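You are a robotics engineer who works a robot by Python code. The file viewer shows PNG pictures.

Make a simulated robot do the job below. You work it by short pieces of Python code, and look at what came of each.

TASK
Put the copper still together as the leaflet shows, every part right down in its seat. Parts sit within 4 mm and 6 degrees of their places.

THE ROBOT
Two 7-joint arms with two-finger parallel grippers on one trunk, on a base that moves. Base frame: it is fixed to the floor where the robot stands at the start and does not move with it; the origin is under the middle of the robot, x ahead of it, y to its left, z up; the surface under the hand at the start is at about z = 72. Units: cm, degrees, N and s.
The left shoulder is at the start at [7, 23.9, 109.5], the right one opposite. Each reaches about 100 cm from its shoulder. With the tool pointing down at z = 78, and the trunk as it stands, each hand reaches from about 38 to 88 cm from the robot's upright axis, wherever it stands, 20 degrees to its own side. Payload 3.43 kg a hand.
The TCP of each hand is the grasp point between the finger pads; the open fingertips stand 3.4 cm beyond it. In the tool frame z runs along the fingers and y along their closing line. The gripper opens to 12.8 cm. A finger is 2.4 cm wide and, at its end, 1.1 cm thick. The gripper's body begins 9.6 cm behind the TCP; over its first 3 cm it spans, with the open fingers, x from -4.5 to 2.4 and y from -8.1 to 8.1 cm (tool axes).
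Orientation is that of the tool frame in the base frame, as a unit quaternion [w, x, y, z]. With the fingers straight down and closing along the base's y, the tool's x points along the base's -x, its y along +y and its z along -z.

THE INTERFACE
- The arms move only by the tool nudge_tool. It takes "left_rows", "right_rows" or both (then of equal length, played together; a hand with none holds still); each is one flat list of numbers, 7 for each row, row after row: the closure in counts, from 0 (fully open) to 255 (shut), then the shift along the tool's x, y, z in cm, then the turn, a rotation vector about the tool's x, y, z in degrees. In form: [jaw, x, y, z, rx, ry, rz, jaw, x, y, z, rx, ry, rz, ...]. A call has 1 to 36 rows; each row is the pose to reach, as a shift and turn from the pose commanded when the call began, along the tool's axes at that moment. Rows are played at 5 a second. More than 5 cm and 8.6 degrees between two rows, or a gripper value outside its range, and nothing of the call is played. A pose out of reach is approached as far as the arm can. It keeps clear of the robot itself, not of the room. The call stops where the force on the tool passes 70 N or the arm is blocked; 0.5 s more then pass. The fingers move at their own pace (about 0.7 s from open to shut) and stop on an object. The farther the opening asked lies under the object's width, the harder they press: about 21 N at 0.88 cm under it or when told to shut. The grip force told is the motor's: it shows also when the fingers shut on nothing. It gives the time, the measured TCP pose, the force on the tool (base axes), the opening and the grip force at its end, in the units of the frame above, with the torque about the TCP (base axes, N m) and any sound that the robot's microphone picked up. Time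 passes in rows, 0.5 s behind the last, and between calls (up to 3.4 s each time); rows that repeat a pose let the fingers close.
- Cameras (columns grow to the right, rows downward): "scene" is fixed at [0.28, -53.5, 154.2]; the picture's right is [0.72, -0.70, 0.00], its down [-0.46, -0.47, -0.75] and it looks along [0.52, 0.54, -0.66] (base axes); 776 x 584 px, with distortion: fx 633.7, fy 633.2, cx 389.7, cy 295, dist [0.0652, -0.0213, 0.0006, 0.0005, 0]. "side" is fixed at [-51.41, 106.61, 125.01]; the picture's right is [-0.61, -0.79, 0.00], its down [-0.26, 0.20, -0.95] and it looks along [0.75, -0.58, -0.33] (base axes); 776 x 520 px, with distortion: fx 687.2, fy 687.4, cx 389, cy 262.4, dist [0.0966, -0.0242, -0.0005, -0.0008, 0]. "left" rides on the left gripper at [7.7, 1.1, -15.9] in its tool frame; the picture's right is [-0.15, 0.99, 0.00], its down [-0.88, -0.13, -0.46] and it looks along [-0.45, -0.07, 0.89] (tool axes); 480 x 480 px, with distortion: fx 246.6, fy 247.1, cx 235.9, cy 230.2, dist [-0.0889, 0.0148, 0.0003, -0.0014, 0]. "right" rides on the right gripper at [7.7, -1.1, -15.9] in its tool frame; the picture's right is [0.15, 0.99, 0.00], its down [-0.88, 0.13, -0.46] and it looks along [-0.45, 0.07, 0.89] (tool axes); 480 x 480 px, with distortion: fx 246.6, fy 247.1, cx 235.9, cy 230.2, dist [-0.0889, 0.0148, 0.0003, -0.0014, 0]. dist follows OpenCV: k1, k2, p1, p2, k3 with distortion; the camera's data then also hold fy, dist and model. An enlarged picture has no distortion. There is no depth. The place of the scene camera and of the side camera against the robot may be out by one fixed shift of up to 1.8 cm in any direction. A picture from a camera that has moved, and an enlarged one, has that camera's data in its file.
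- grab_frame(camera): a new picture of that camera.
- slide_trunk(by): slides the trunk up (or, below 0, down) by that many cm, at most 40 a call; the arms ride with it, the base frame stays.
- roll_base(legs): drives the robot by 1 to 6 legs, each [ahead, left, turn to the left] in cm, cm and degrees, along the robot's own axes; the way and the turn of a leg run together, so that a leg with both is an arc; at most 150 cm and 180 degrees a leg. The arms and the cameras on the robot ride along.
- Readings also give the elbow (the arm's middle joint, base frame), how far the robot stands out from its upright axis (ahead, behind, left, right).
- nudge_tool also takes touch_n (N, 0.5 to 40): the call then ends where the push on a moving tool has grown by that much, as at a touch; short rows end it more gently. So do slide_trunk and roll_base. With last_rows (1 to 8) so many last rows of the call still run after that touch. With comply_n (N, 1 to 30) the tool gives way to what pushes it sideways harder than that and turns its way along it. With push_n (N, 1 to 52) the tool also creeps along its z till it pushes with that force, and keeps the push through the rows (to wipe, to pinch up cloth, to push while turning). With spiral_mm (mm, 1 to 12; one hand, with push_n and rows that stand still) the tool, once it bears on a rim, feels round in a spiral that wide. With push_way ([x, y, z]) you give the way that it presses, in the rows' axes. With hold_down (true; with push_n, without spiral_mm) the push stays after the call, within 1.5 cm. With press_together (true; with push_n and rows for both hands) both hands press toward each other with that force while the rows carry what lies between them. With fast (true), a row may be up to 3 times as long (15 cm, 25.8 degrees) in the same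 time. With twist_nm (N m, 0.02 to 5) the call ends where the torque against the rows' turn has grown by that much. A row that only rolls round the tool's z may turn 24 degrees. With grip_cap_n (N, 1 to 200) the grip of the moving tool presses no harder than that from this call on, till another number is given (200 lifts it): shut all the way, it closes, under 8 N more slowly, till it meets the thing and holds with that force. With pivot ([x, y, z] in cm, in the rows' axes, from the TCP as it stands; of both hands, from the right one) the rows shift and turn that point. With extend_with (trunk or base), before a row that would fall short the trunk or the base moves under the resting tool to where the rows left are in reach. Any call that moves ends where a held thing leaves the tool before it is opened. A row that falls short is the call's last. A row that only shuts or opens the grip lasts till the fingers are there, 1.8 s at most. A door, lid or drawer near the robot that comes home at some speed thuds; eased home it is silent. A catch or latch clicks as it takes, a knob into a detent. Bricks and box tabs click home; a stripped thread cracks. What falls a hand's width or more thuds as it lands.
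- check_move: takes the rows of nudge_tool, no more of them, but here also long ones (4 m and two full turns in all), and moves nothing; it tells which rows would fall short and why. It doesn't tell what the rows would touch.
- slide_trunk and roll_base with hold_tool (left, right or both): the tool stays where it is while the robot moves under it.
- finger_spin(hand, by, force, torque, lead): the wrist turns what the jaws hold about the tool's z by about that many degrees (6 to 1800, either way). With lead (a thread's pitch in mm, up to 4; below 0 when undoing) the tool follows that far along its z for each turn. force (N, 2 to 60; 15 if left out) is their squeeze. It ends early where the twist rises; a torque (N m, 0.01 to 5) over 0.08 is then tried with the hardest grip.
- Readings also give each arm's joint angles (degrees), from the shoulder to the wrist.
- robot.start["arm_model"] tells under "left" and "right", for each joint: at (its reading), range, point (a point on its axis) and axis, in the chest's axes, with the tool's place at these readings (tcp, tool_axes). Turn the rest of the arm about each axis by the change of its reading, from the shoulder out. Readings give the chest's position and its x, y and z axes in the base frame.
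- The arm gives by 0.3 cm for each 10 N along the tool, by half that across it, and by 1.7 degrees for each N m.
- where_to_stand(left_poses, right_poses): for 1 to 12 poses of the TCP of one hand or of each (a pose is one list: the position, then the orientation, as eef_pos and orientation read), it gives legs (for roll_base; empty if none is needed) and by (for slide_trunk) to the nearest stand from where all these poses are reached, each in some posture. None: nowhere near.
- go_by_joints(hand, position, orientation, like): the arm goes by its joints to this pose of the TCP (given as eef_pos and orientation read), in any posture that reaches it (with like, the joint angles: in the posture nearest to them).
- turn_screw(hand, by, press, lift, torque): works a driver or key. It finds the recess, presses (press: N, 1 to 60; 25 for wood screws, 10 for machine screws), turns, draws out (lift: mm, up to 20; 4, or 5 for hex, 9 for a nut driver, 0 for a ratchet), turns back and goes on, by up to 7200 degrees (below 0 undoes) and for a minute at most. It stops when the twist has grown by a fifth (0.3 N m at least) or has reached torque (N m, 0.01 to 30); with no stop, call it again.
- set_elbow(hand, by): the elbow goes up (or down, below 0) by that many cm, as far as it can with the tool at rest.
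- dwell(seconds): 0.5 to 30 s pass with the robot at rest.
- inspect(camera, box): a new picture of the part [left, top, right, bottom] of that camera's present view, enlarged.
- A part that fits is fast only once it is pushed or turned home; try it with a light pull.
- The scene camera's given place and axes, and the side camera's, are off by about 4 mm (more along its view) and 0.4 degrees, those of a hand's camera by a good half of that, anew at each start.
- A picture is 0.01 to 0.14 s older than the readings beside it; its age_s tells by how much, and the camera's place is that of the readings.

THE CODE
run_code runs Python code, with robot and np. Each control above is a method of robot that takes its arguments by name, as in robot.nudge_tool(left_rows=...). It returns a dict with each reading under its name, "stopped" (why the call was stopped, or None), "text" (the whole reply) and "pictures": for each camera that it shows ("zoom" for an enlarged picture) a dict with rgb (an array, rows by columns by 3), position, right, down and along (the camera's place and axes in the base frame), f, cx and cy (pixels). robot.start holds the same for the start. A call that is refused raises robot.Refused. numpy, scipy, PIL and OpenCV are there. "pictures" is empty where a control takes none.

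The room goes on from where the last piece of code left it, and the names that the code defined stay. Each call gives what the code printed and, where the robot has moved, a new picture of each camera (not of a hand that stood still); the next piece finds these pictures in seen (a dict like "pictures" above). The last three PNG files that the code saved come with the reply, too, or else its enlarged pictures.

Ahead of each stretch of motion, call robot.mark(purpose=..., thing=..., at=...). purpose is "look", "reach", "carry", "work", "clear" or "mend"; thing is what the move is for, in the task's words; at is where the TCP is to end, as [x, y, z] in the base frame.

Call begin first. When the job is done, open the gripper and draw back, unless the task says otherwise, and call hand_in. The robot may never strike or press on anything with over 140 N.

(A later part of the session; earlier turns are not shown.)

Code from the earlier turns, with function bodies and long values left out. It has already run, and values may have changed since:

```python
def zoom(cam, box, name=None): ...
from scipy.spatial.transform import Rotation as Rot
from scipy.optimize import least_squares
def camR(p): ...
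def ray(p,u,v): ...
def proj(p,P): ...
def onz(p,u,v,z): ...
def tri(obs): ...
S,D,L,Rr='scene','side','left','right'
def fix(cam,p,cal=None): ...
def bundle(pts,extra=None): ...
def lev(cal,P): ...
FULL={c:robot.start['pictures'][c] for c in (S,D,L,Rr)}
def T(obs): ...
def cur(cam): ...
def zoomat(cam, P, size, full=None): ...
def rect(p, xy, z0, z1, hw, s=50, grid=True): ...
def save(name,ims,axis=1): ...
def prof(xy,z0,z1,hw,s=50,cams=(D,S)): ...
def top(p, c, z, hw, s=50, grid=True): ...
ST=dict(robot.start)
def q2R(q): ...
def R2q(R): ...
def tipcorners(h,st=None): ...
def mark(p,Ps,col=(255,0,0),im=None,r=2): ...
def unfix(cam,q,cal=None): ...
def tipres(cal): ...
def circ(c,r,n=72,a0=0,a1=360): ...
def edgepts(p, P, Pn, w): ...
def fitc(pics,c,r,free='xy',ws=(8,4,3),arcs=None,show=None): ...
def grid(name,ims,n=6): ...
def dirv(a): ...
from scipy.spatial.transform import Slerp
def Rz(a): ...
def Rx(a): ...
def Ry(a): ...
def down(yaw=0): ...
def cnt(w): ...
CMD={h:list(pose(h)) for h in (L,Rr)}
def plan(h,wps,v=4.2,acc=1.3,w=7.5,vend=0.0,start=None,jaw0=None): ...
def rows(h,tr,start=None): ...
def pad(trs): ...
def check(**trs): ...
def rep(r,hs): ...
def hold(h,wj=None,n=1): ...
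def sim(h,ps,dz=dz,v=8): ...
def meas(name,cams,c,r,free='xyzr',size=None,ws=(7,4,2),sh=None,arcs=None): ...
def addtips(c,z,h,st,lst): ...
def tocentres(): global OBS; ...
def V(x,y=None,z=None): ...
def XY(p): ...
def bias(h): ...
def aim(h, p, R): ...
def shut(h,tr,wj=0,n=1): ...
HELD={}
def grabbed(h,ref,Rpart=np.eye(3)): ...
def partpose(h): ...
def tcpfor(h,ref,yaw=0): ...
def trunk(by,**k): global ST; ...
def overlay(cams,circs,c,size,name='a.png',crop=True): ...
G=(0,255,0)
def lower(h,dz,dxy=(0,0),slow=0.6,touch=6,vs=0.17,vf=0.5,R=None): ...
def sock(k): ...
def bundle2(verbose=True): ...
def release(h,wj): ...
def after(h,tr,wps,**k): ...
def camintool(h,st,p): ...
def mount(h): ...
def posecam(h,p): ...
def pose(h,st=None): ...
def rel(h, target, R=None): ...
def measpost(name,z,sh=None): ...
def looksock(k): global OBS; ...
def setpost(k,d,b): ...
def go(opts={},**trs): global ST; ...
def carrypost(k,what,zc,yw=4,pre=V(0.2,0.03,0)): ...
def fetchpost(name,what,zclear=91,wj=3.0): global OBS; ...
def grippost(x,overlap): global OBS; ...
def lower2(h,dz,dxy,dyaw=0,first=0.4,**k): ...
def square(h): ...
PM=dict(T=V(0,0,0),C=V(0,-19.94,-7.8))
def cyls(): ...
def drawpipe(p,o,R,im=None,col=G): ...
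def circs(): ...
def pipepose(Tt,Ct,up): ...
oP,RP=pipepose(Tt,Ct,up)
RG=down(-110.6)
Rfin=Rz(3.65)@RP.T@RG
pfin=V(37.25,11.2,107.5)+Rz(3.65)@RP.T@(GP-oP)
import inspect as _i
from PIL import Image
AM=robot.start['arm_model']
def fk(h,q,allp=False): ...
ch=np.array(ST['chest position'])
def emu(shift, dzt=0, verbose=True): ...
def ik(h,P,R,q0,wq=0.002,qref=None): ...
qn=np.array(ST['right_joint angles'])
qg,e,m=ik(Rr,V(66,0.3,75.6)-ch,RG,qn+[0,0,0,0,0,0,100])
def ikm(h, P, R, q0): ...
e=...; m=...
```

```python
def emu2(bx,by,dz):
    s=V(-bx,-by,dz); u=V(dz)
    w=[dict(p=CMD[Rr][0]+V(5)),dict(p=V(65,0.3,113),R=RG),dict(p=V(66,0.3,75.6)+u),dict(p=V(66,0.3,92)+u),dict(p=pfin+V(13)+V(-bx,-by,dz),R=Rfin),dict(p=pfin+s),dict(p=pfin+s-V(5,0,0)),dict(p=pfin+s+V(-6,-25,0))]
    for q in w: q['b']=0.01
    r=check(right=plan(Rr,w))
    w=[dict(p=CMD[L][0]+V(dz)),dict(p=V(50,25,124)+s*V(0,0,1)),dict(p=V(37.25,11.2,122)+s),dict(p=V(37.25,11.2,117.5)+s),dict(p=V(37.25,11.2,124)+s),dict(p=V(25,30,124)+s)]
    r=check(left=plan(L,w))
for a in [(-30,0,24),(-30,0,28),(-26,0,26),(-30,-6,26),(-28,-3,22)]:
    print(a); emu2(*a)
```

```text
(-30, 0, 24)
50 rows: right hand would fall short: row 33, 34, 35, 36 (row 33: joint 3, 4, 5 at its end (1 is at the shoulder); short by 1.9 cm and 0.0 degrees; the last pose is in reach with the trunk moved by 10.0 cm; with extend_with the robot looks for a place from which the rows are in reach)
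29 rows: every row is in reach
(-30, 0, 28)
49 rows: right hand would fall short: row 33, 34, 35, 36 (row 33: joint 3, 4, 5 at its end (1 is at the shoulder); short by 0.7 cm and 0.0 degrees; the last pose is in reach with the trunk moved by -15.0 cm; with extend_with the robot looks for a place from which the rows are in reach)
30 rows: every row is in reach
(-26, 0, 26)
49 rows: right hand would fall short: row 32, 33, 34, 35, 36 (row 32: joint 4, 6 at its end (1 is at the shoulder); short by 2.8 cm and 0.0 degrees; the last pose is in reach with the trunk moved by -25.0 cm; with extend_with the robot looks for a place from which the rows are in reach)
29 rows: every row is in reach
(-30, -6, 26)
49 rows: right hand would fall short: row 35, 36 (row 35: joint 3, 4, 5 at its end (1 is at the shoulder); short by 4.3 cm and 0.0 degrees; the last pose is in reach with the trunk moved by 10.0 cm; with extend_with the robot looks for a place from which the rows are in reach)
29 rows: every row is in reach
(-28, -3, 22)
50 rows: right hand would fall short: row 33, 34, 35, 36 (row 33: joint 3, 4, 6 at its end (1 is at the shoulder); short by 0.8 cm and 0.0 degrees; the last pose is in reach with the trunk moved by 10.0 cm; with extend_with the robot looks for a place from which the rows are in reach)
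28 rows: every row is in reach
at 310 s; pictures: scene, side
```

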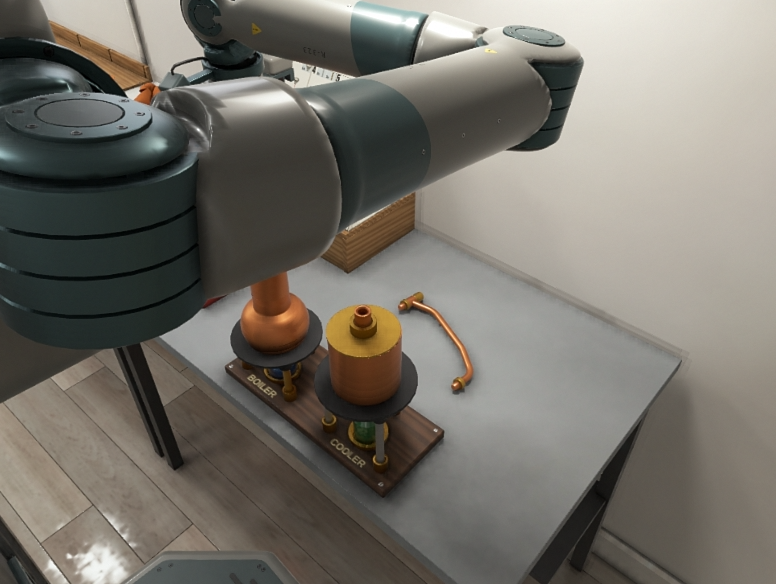

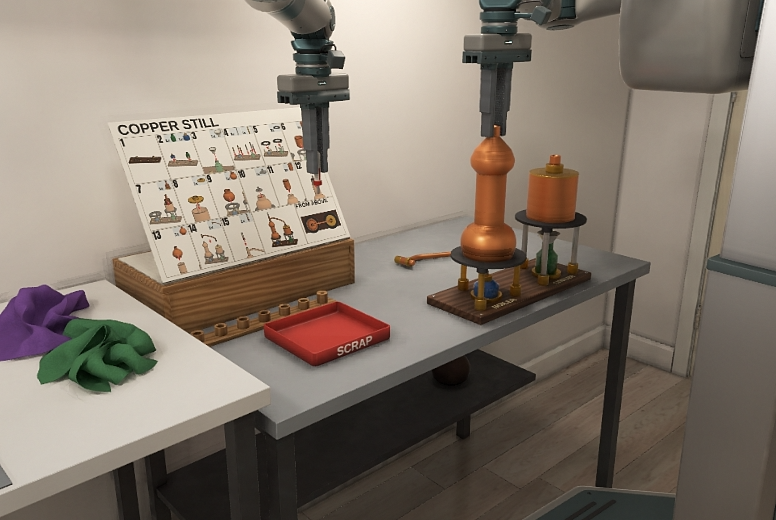

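```python
def emu3(bx,by,dz,back=10,E=np.eye(3)):
    s=V(-bx,-by,dz); u=V(dz)
    w=[dict(p=CMD[Rr][0]+V(5)),dict(p=V(65,0.3,113),R=RG),dict(p=V(66,0.3,75.6)+u),dict(p=V(66,0.3,92)+u),dict(p=pfin+V(15)+s,R=E@Rfin),dict(p=pfin+s),dict(p=pfin+s-V(back,0,0))]
    for q in w: q['b']=0.01
    r=check(right=plan(Rr,w))
for a in [(-32,-3,26),(-32,0,26),(-34,-4,28),(-32,-3,26,10,Ry(-8)),(-32,-3,26,10,Ry(8)),(-32,-3,26,10,Rz(-5))]:
    print(a[:3]); emu3(*a)
```

```text
(-32, -3, 26)
45 rows: every row is in reach
(-32, 0, 26)
45 rows: every row is in reach
(-34, -4, 28)
45 rows: every row is in reach
(-32, -3, 26)
46 rows: every row is in reach
(-32, -3, 26)
44 rows: every row is in reach
(-32, -3, 26)
45 rows: every row is in reach
at 310 s; pictures: scene, side
```

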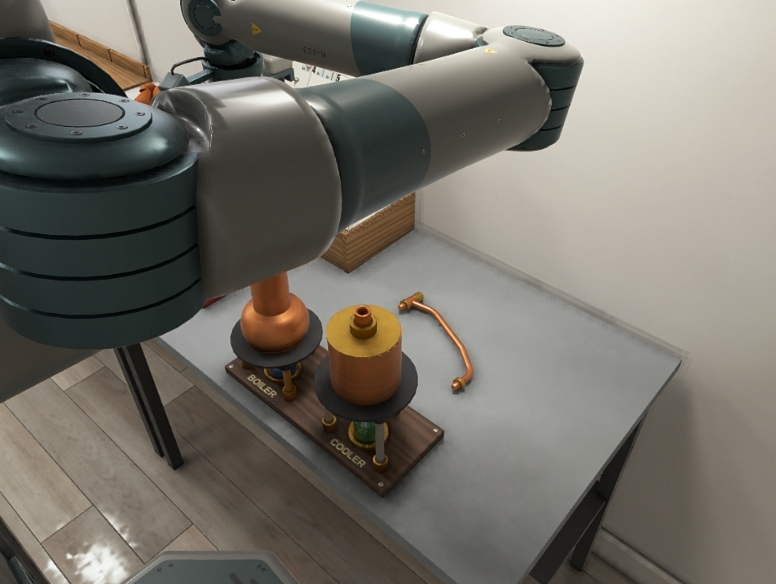

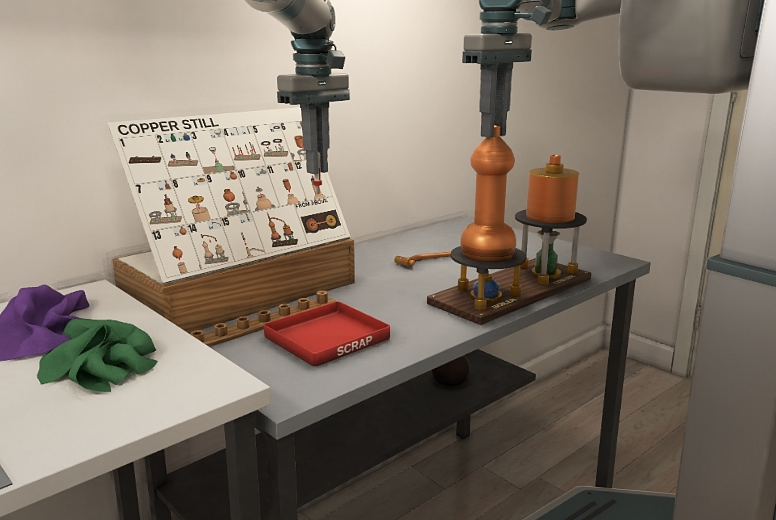

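```python
robot.mark(purpose='clear',thing='helmet',at=[37.6,11,114])
tr=release(Rr,3.8)
p0=CMD[Rr][0]
t1=after(Rr,tr,[dict(p=p0+V(5.5),b=2.0,v=2.0),dict(p=V(50,6.5,114),R=down(-50),b=6),dict(p=V(66.0,0.3,108),R=RG)])
check(right=t1)
n0=1+next(i for i,t in enumerate(t1) if t[0][2]>p0[2]+2.5)
print(n0,len(t1))
robot.mark(purpose='reach',thing='swan-neck pipe',at=[66,0.3,108])
r=go(right=t1)
```

```text
22 rows: every row is in reach
4 22
right p [ 65.762   0.436 108.121] err [-0.238  0.136  0.121] rot [-0.08  0.35  0.07] F [1.0, -0.8, -0.3] M [0.01, 0.03, 0.01] w 3.82 g 0.1 
   q [83.6, 11.6, -86.1, 79.2, -96.5, 91.5, -2.3] elb [49.22, -29.52, 131.5]
t 315.5 chest [0.56, 0.31, 136.02] stopped: None {}
at 316 s; pictures: scene, right, side
```

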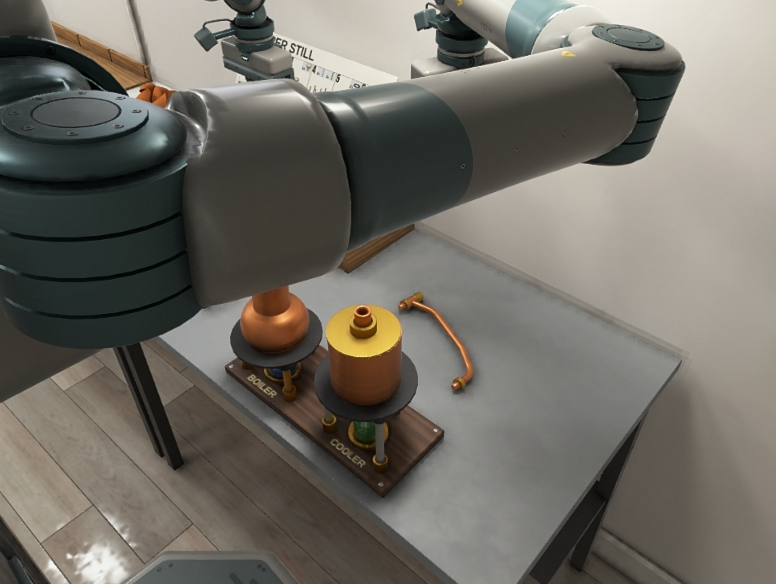

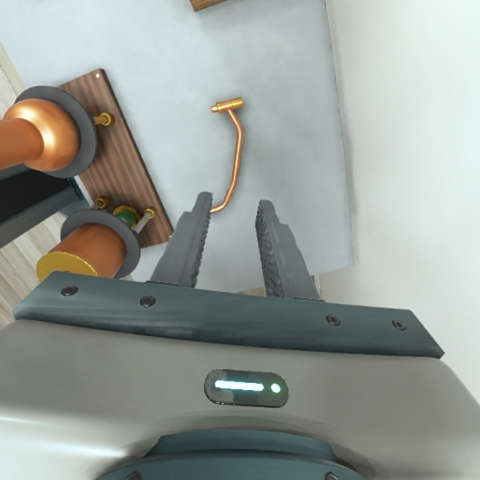

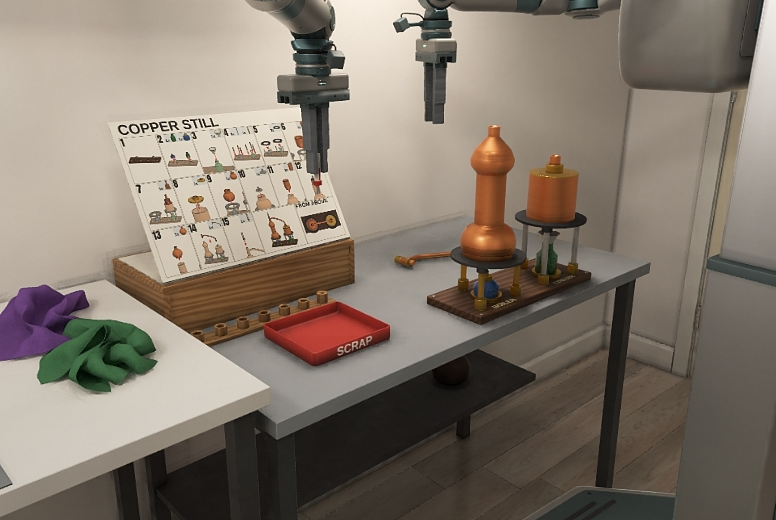

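```python
robot.mark(purpose='reach',thing='swan-neck pipe',at=[66,0.3,82])
r=trunk(-26,hold_tool='left')
p=fix(Rr,cur(Rr)); z=zoomat(Rr,V(66,0.3,72.8),24)
save('a.png',[drawpipe(z,oP,RP)])
```

```text
left p [ 57.367  37.115 102.507] err [-0.169 -0.181 -0.129] rot [0.28 0.12 0.05] F [-0.1, -1.0, 0.3] M [0.03, -0.02, -0.01] w 1.09 g 14.0 
   q [108.1, 57.1, -90.0, 101.4, 102.7, -102.9, 49.8] elb [31.61, 58.35, 118.36]
right p [65.711  0.256 82.237] err [-0.289 -0.044  0.237] rot [-0.11  0.42  0.07] F [-0.6, -0.4, -0.4] M [0.02, 0.0, -0.04] w 3.82 g 0.1 
   q [83.8, 11.6, -86.6, 78.9, -96.2, 91.0, -2.4] elb [49.46, -29.24, 105.8]
t 320.1 chest [0.54, 0.03, 110.11] stopped: None {}
at 320 s; pictures: scene, right, side, a.png
```

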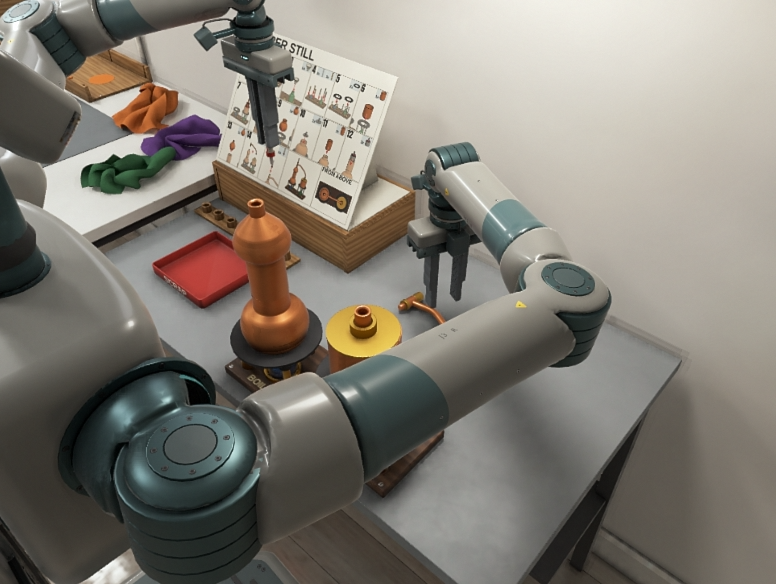

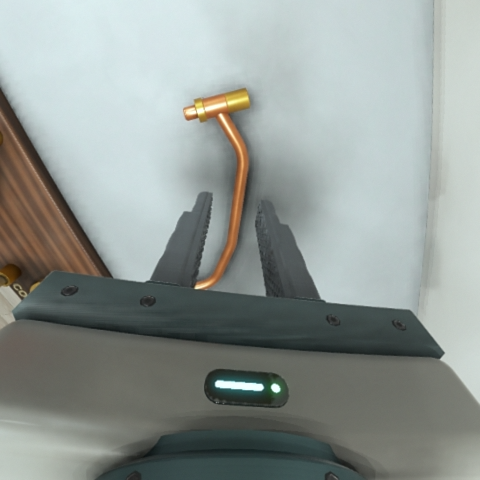

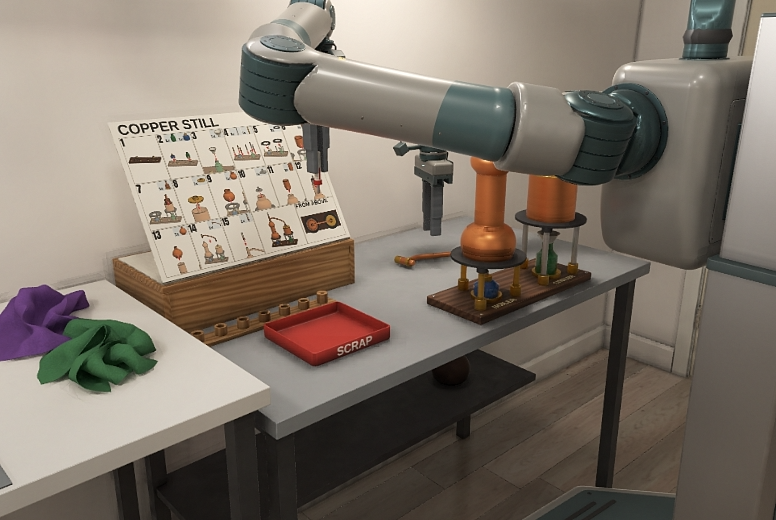

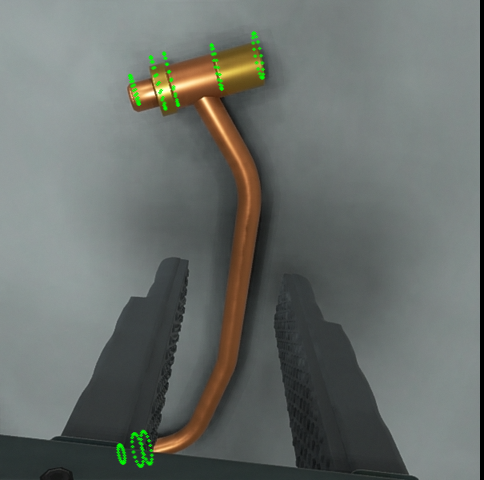

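```python
z=zoomat(Rr,V(66,0.3,72.8),16)
a=top(z,(66,0.3),72.78,7,s=50)
zs=zoomat(S,V(66,0.3,72.8),16); b=top(zs,(66,0.3),72.78,7,s=50)
pr,Rm=pose(Rr); print(pr,Rm, ST['right_eef_pos'])
print('tool axis meets tube height at',pr+Rm[:,2]*(72.78-pr[2])/Rm[2,2])
save('a.png',[a,b])
```

```text
[65.711  0.256 82.237] [[ 0.351  0.936 -0.007]
 [ 0.936 -0.351 -0.002]
 [-0.004 -0.006 -1.   ]] [65.74, 0.54, 81.98]
tool axis meets tube height at [65.641  0.237 72.78 ]
at 320 s; pictures: a.png
```

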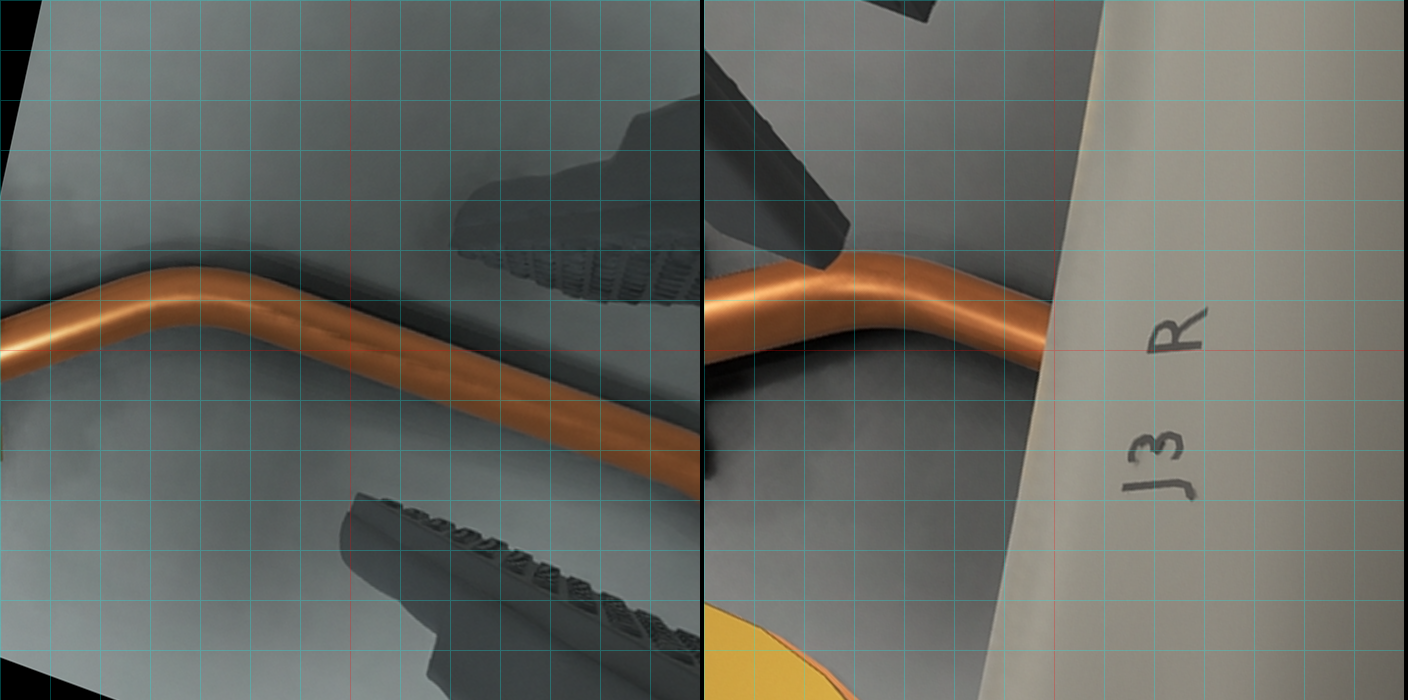

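```python
robot.mark(purpose='reach',thing='swan-neck pipe',at=[66.05,0.15,75.6])
c=CMD[Rr][0]; d=0.36*V(0.936,-0.351,0)
Rg=Rz(0.5)@RG
t=plan(Rr,[dict(p=V(c[0],c[1],78.0)+d,R=Rg,b=1.5,v=2.0),dict(p=V(c[0],c[1],75.52)+d,v=1.0)],acc=0.6)
t=shut(Rr,t+[t[-1]],0,1)
r=go(right=t)
z=zoomat(Rr,V(66,2.3,72.8),22)
save('a.png',[drawpipe(z,oP,RP)])
```

```text
right p [66.086  0.152 75.615] err [-0.251 -0.022  0.095] rot [-0.09  0.13 -0.02] F [-1.3, 0.1, -0.1] M [0.0, 0.0, -0.03] w 1.08 g 21.1 
   q [79.1, 11.2, -89.1, 76.4, -100.1, 86.1, -4.5] elb [48.98, -29.1, 102.55]
t 322.5 chest [0.54, 0.04, 110.11] stopped: None {}
at 323 s; pictures: scene, right, side, a.png
```

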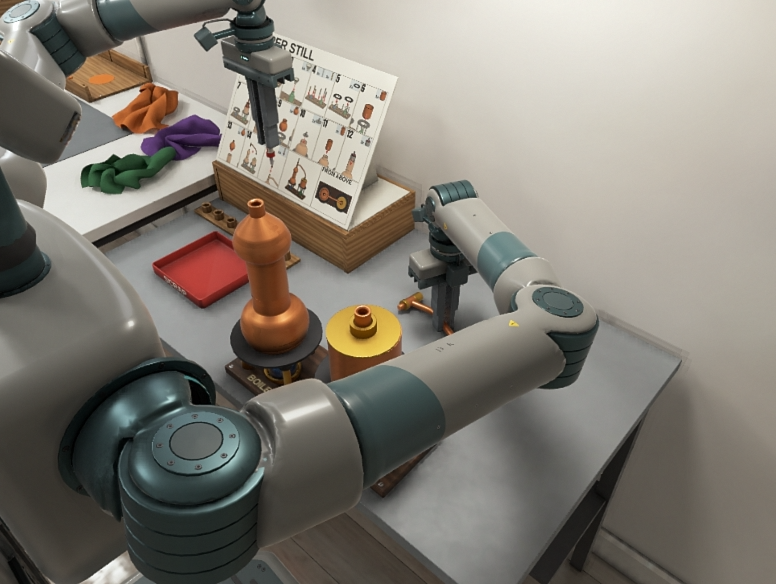

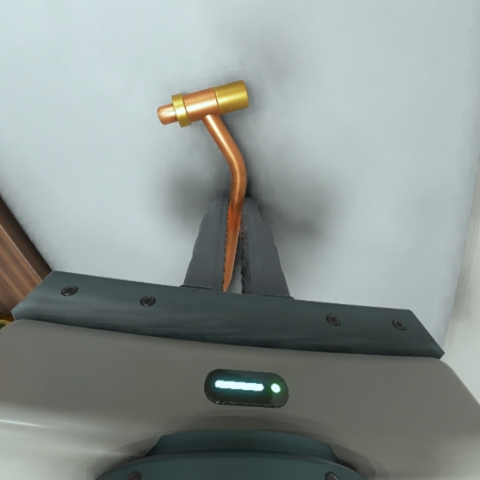

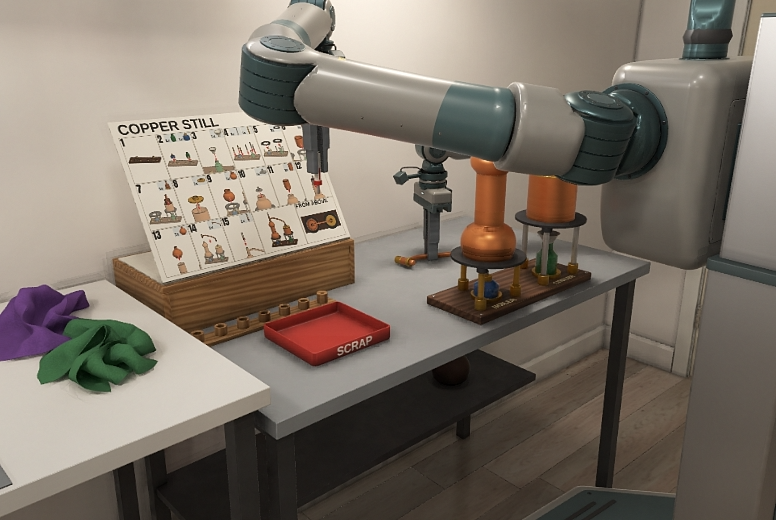

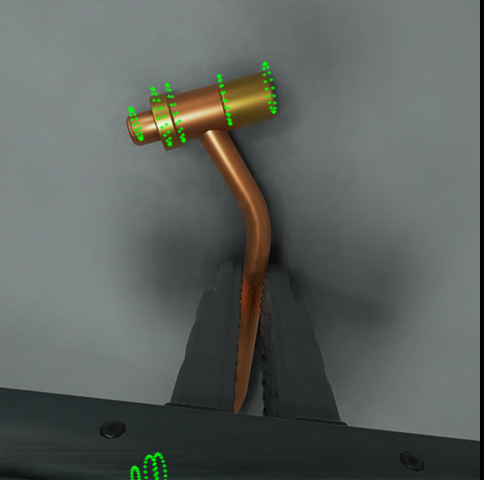

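```python
grabbed(Rr,oP,RP); PREF=cur(Rr); ZREF=zoom(Rr,[130,50,330,250])
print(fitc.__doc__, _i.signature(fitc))
xh=meas('heltop',[S],V(37.25,11.2,107.5),1.08,free='xy',size=6)
xc_=meas('coiltop',[S],V(38.52,-8.6,99.7),1.08,free='xy',size=6)
overlay([S],[(V(37.25,11.2,107.5),1.08,G),(V(37.25,11.2,107.5),0.65,G)],V(37.25,11.2,107.5),6,'a.png')
overlay([S],[(V(38.52,-8.6,99.7),1.08,G),(V(38.52,-8.6,99.7),0.65,G)],V(38.52,-8.6,99.7),6,'b.png')
HT=V(37.25,11.2,107.5)
F=tcpfor(Rr,HT,3.65); print(F)
BS_=V(32,3,0)
tr_=plan(Rr,[dict(p=CMD[Rr][0]+V(14),b=8),dict(p=F['p']+BS_+V(15),R=F['R'])],w=6.5)
tl_=plan(L,[dict(p=V(64,33,124))],v=2.2)
check(right=tr_,left=tl_)
```

```text
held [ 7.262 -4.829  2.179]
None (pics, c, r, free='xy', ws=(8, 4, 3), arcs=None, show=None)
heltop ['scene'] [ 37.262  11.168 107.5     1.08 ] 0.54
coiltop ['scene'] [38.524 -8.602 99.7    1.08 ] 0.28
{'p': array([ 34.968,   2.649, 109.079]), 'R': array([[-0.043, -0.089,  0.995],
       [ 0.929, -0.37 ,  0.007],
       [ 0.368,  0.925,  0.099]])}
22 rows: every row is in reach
at 323 s; pictures: scene, side, a.png, b.png
```

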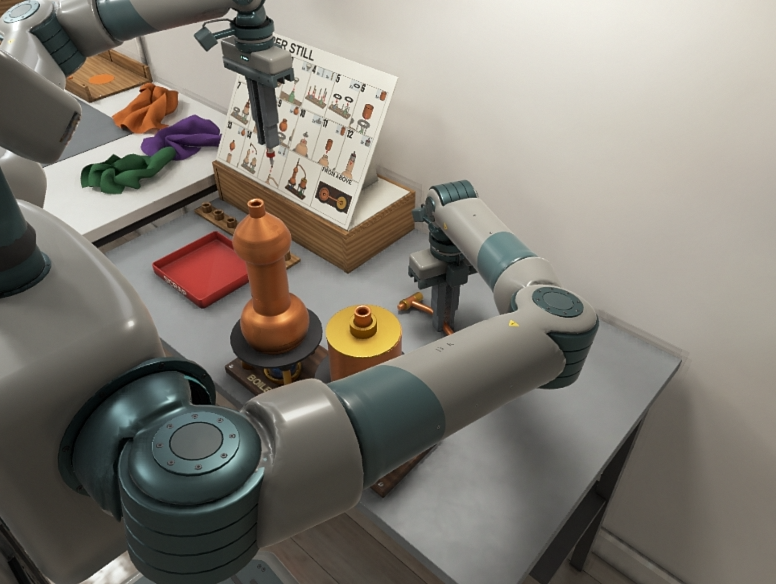

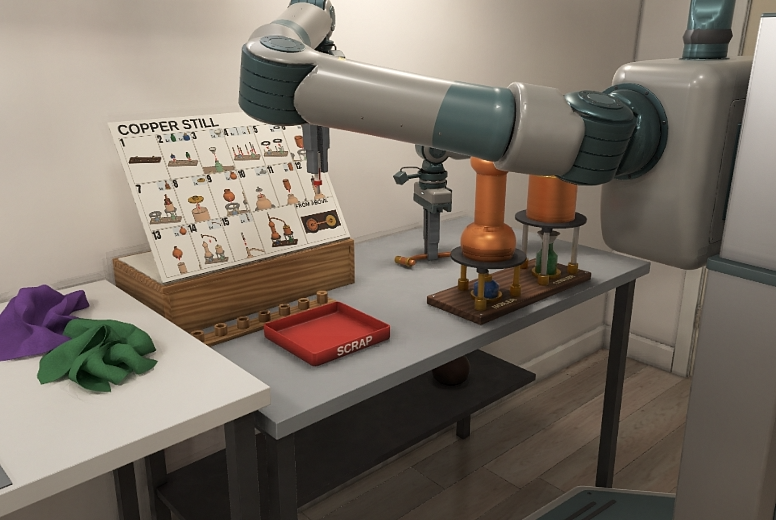

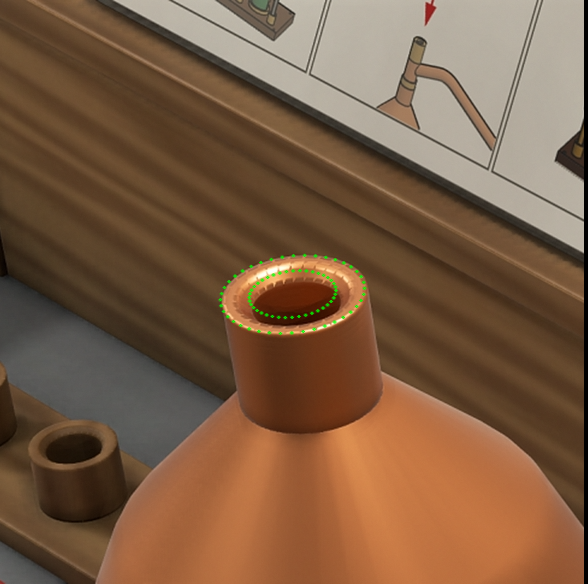

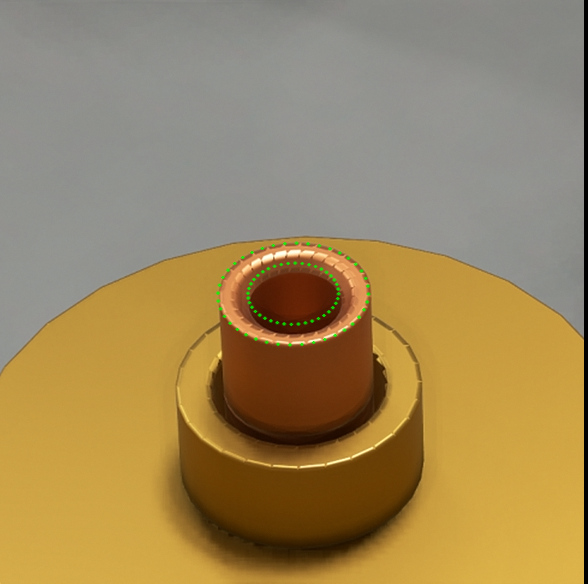

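```python
robot.mark(purpose='carry',thing='swan-neck pipe',at=[float(x) for x in np.round(F['p']+BS_+V(15),1)])
r=go(right=tr_,left=tl_)
o,R=partpose(Rr); print(o,R)
z2=zoom(Rr,[130,50,330,250]); save('a.png',[ZREF['rgb'],z2['rgb']])
```

```text
right p [66.371  1.43  96.683] err [-0.097  0.118 -0.017] rot [-0.1  -0.86  0.25] F [0.2, 0.1, -1.7] M [0.04, 0.0, -0.01] w 1.08 g 20.9 
   q [95.9, 14.0, -84.1, 93.0, -102.7, 93.0, 8.0] elb [49.02, -31.12, 114.83]
left p [ 61.241  34.26  116.064] err [-0.347 -0.343  0.036] rot [0.12 0.08 0.11] F [0.1, 0.3, -0.1] M [-0.01, -0.03, 0.02] w 1.09 g 13.8 
   q [126.6, 44.0, -102.9, 81.5, 114.0, -106.6, 42.2] elb [33.98, 51.33, 128.97]
t 325.0 chest [0.31, 0.25, 109.97] stopped: stopped in row 10 (left hand): the arm was blocked (hand on something outside); the commanded pose is now the measured one {}
[65.131  9.918 93.994] [[ 0.229 -0.042  0.973]
 [ 0.058  0.998  0.029]
 [-0.972  0.05   0.231]]
at 325 s; pictures: scene, right, left, side, a.png
```

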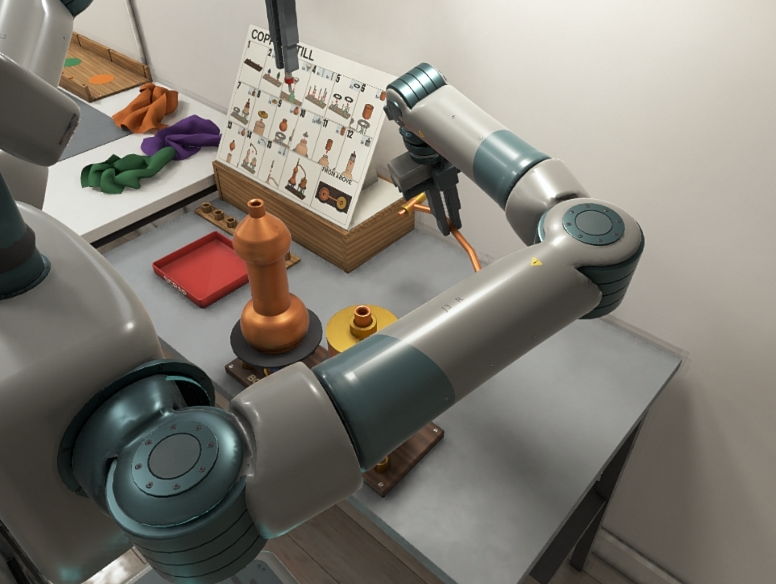

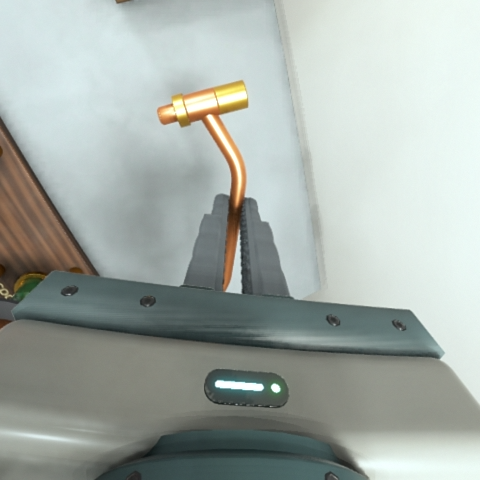

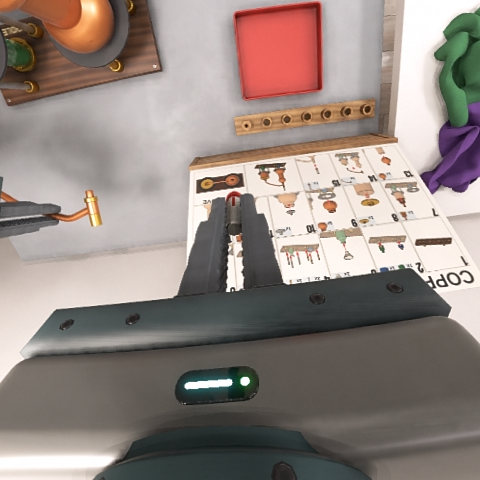

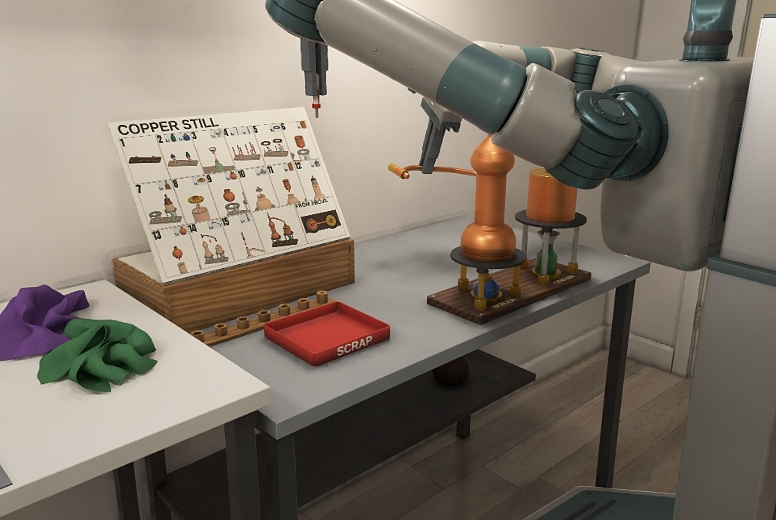

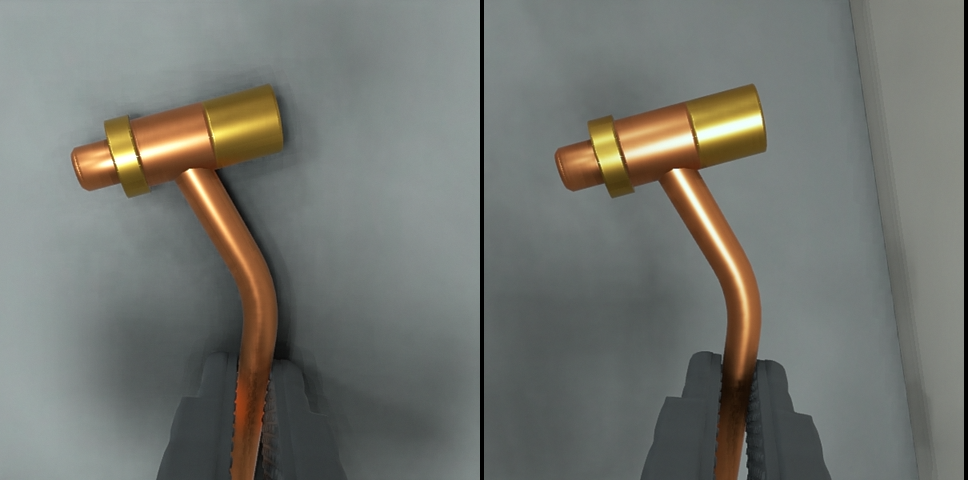

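```python
print(r['text'])
fs=fix(S,FULL[S]); fd=fix(D,FULL[D])
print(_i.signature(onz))
for uv in [(684,361),(415,228)]: print(onz(fs,uv,72))
for h in (L,Rr): print(h,fk(h,ST[h+'_joint angles'],True)[2]+np.array(ST['chest position']))
z=zoom(D,[0,0,560,200],'a.png')
Image.fromarray(np.clip((robot.start['pictures'][D]['rgb'][:260].astype(float)-120)*2.4,0,255).astype(np.uint8)).save('b.png')
save('c.png',[robot.start['pictures'][S]['rgb']])
```

```text
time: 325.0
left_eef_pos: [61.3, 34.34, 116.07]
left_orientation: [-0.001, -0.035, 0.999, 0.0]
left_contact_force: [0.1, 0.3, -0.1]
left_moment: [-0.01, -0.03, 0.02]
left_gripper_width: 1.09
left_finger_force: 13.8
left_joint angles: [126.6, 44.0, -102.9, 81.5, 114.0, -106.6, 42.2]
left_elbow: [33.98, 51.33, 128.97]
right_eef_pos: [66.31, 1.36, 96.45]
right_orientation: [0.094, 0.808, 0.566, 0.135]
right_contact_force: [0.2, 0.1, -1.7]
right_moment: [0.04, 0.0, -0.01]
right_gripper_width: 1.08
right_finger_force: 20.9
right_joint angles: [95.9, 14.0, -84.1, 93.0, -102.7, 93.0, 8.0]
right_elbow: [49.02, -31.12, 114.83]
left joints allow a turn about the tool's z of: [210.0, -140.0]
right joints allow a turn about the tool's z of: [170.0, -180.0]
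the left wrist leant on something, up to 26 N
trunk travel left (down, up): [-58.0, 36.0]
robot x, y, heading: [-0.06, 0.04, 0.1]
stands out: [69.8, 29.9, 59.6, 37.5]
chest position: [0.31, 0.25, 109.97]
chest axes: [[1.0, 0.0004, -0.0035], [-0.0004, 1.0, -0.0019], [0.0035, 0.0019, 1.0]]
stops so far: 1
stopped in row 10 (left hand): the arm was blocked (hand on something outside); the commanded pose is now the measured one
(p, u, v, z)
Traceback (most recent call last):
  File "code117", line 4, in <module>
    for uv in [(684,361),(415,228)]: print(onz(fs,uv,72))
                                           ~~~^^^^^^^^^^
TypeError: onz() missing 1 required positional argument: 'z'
at 325 s; pictures: none, as the robot has not moved
```

```python
for uv in [(684,361),(415,228)]: print(onz(fs,*uv,72))
for h in (L,Rr): print(h,fk(h,ST[h+'_joint angles'],True)[2]+np.array(ST['chest position']))
Image.fromarray(np.clip((robot.start['pictures'][D]['rgb'][:300].astype(float)-110)*2.2,0,255).astype(np.uint8)).save('b.png')
save('c.png',[robot.start['pictures'][S]['rgb']])
z=zoom(Rr,[240,0,480,330],'a.png')
```

```text
[ 89.855 -34.88   72.   ]
[85.54  26.322 72.   ]
left [[  6.92   16.36  110.06 ]
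 [  6.919  23.97  110.08 ]
 [ 14.328  32.894 115.635]
 [ 33.799  51.406 129.341]
 [ 43.451  47.611 133.725]
 [ 60.694  34.076 140.295]
 [ 60.724  34.088 134.794]]
right [[  6.92  -16.3   110.   ]
 [  6.921 -23.91  109.98 ]
 [ 19.315 -27.026 111.297]
 [ 48.996 -31.138 114.806]
 [ 54.092 -21.25  116.5  ]
 [ 58.152   1.098 119.344]
 [ 59.985   1.136 114.158]]
at 325 s; pictures: b.png, c.png, a.png
```

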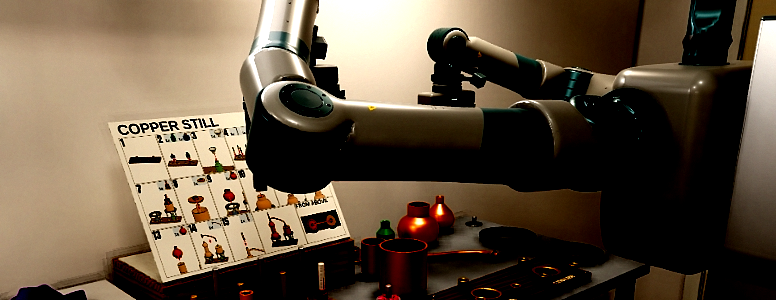

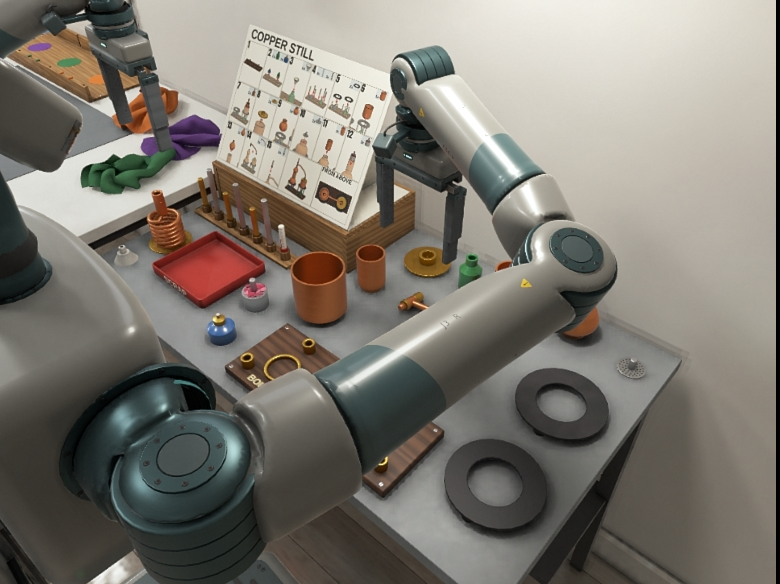

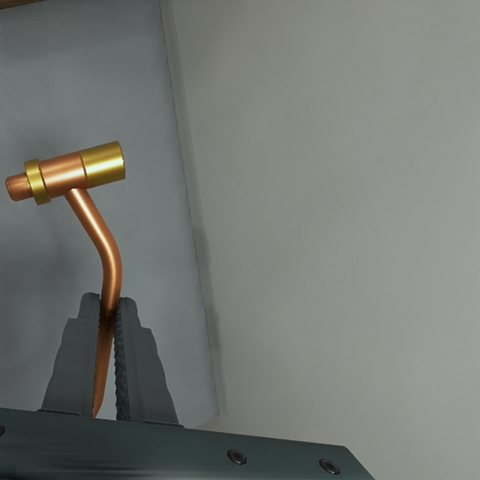

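```python
CMD[Rr]=list(pose(Rr)); CMD[L]=[pose(L)[0]+V(0.15,0.1,0),pose(L)[1]]
sl=Slerp([0,1],Rot.from_matrix([RG,F['R']])); R60=sl(0.65).as_matrix()
P60=V(66.2,F['p'][1]+3,116.5)
def pipepts(p,R):
    o=p+R@HELD[Rr][0]; Rp_=R@HELD[Rr][1]
    return np.array([o+Rp_@V(-1.2),o+Rp_@V(4.6),o+Rp_@(PM['C']+V(-1.2))])
print(pipepts(P60,R60), P60-23.6*R60[:,2])
tl_=plan(L,[dict(p=CMD[L][0]+V(-4,0.5,-4))],v=2.5)
tr_=plan(Rr,[dict(p=P60,R=R60)],w=6.5)
# the emulated rest: base back, turn level, hover, seat, draw back
rest=after(Rr,tr_,[dict(p=F['p']+BS_+V(2.6),R=F['R'],b=0.01),dict(p=F['p']+BS_,b=0.01),dict(p=F['p']+BS_-V(10,0,0))])
check(right=rest)
q=np.array(ST['right_joint angles']); c0=np.array(ST['chest position'])
qq,e,m=ikm(Rr,P60-c0,R60,q+[15,0,-15,10,-15,0,30]); print(qq,e,m,fk(Rr,qq,True)[2]+c0)
```

```text
[[ 66.527  14.178 112.868]
 [ 69.726  14.226 117.706]
 [ 63.385  -5.784 105.791]] [ 45.33    5.438 127.515]
21 rows: every row is in reach
[ 127.455    8.522 -105.33   106.73  -119.203   79.828   35.255] 9.570559949201045e-08 31.52190359458573 [[  6.92  -16.3   110.   ]
 [  6.923 -23.91  109.981]
 [ 16.982 -25.834 117.738]
 [ 41.357 -27.199 135.463]
 [ 44.468 -16.468 134.128]
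 [ 45.328   5.43  127.514]
 [ 50.194   5.486 124.95 ]]
at 325 s; pictures: scene, side
```

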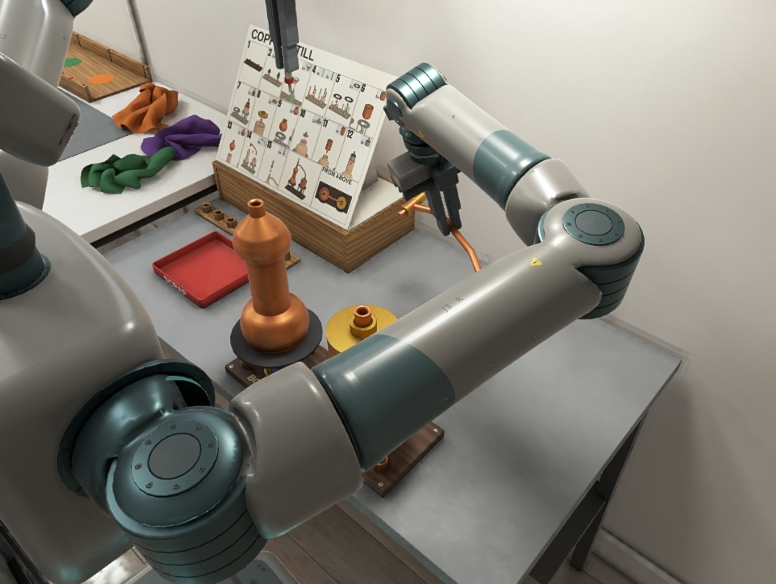

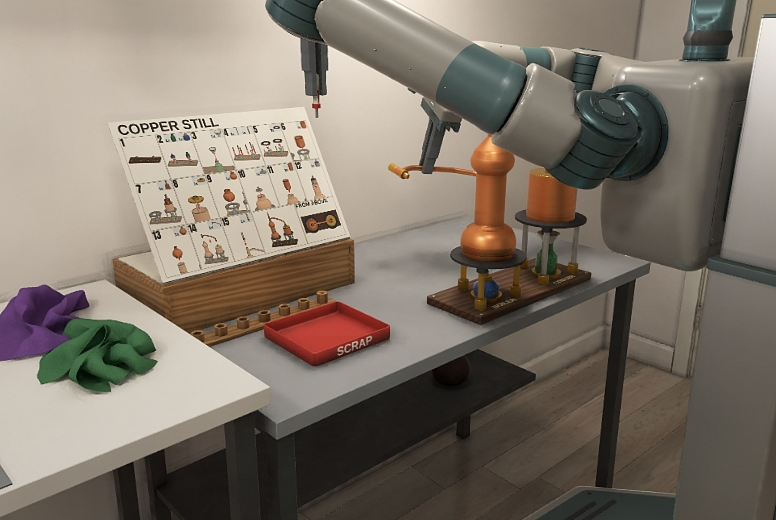

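```python
robot.mark(purpose='mend',thing='left wrist, clear of what it touched overhead',at=[float(x) for x in np.round(tl_[-1][0],1)])
r=go(left=tl_)
print([l for l in r['text'].split('\n') if 'lean' in l or 'stop' in l])
if not r['stopped']:
    robot.mark(purpose='carry',thing='swan-neck pipe',at=[float(x) for x in np.round(P60,1)])
    r=go(right=tr_)
    print([l for l in r['text'].split('\n') if 'lean' in l or 'stop' in l])
    print(pipepts(*pose(Rr)))
    z2=zoom(Rr,[130,50,330,250]); save('a.png',[ZREF['rgb'],z2['rgb']])
```

```text
left p [ 57.496  34.554 111.953] err [ 0.105 -0.307 -0.112] rot [-0.02  0.01 -0.09] F [0.8, 0.4, -0.2] M [-0.02, 0.04, 0.02] w 1.09 g 13.8 
   q [125.6, 50.6, -102.5, 94.2, 113.4, -103.6, 48.2] elb [31.52, 54.93, 126.59]
t 326.4 chest [0.46, 0.06, 109.92] stopped: None {}
['the left wrist leant on something, up to 13 N', 'stops so far: 1']
right p [ 66.231   5.423 116.127] err [ 0.031 -0.226 -0.373] rot [-0.07  0.28 -0.21] F [-0.1, 0.8, -1.0] M [-0.04, 0.04, -0.06] w 1.08 g 20.1 
   q [111.2, 10.4, -85.8, 107.5, -129.7, 97.4, 24.1] elb [46.5, -28.52, 125.7]
t 328.8 chest [0.44, 0.07, 109.92] stopped: None {}
['stops so far: 1']
[[ 66.571  13.947 112.483]
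 [ 69.794  13.988 117.305]
 [ 63.322  -6.012 105.445]]
at 329 s; pictures: scene, right, left, side, a.png
```

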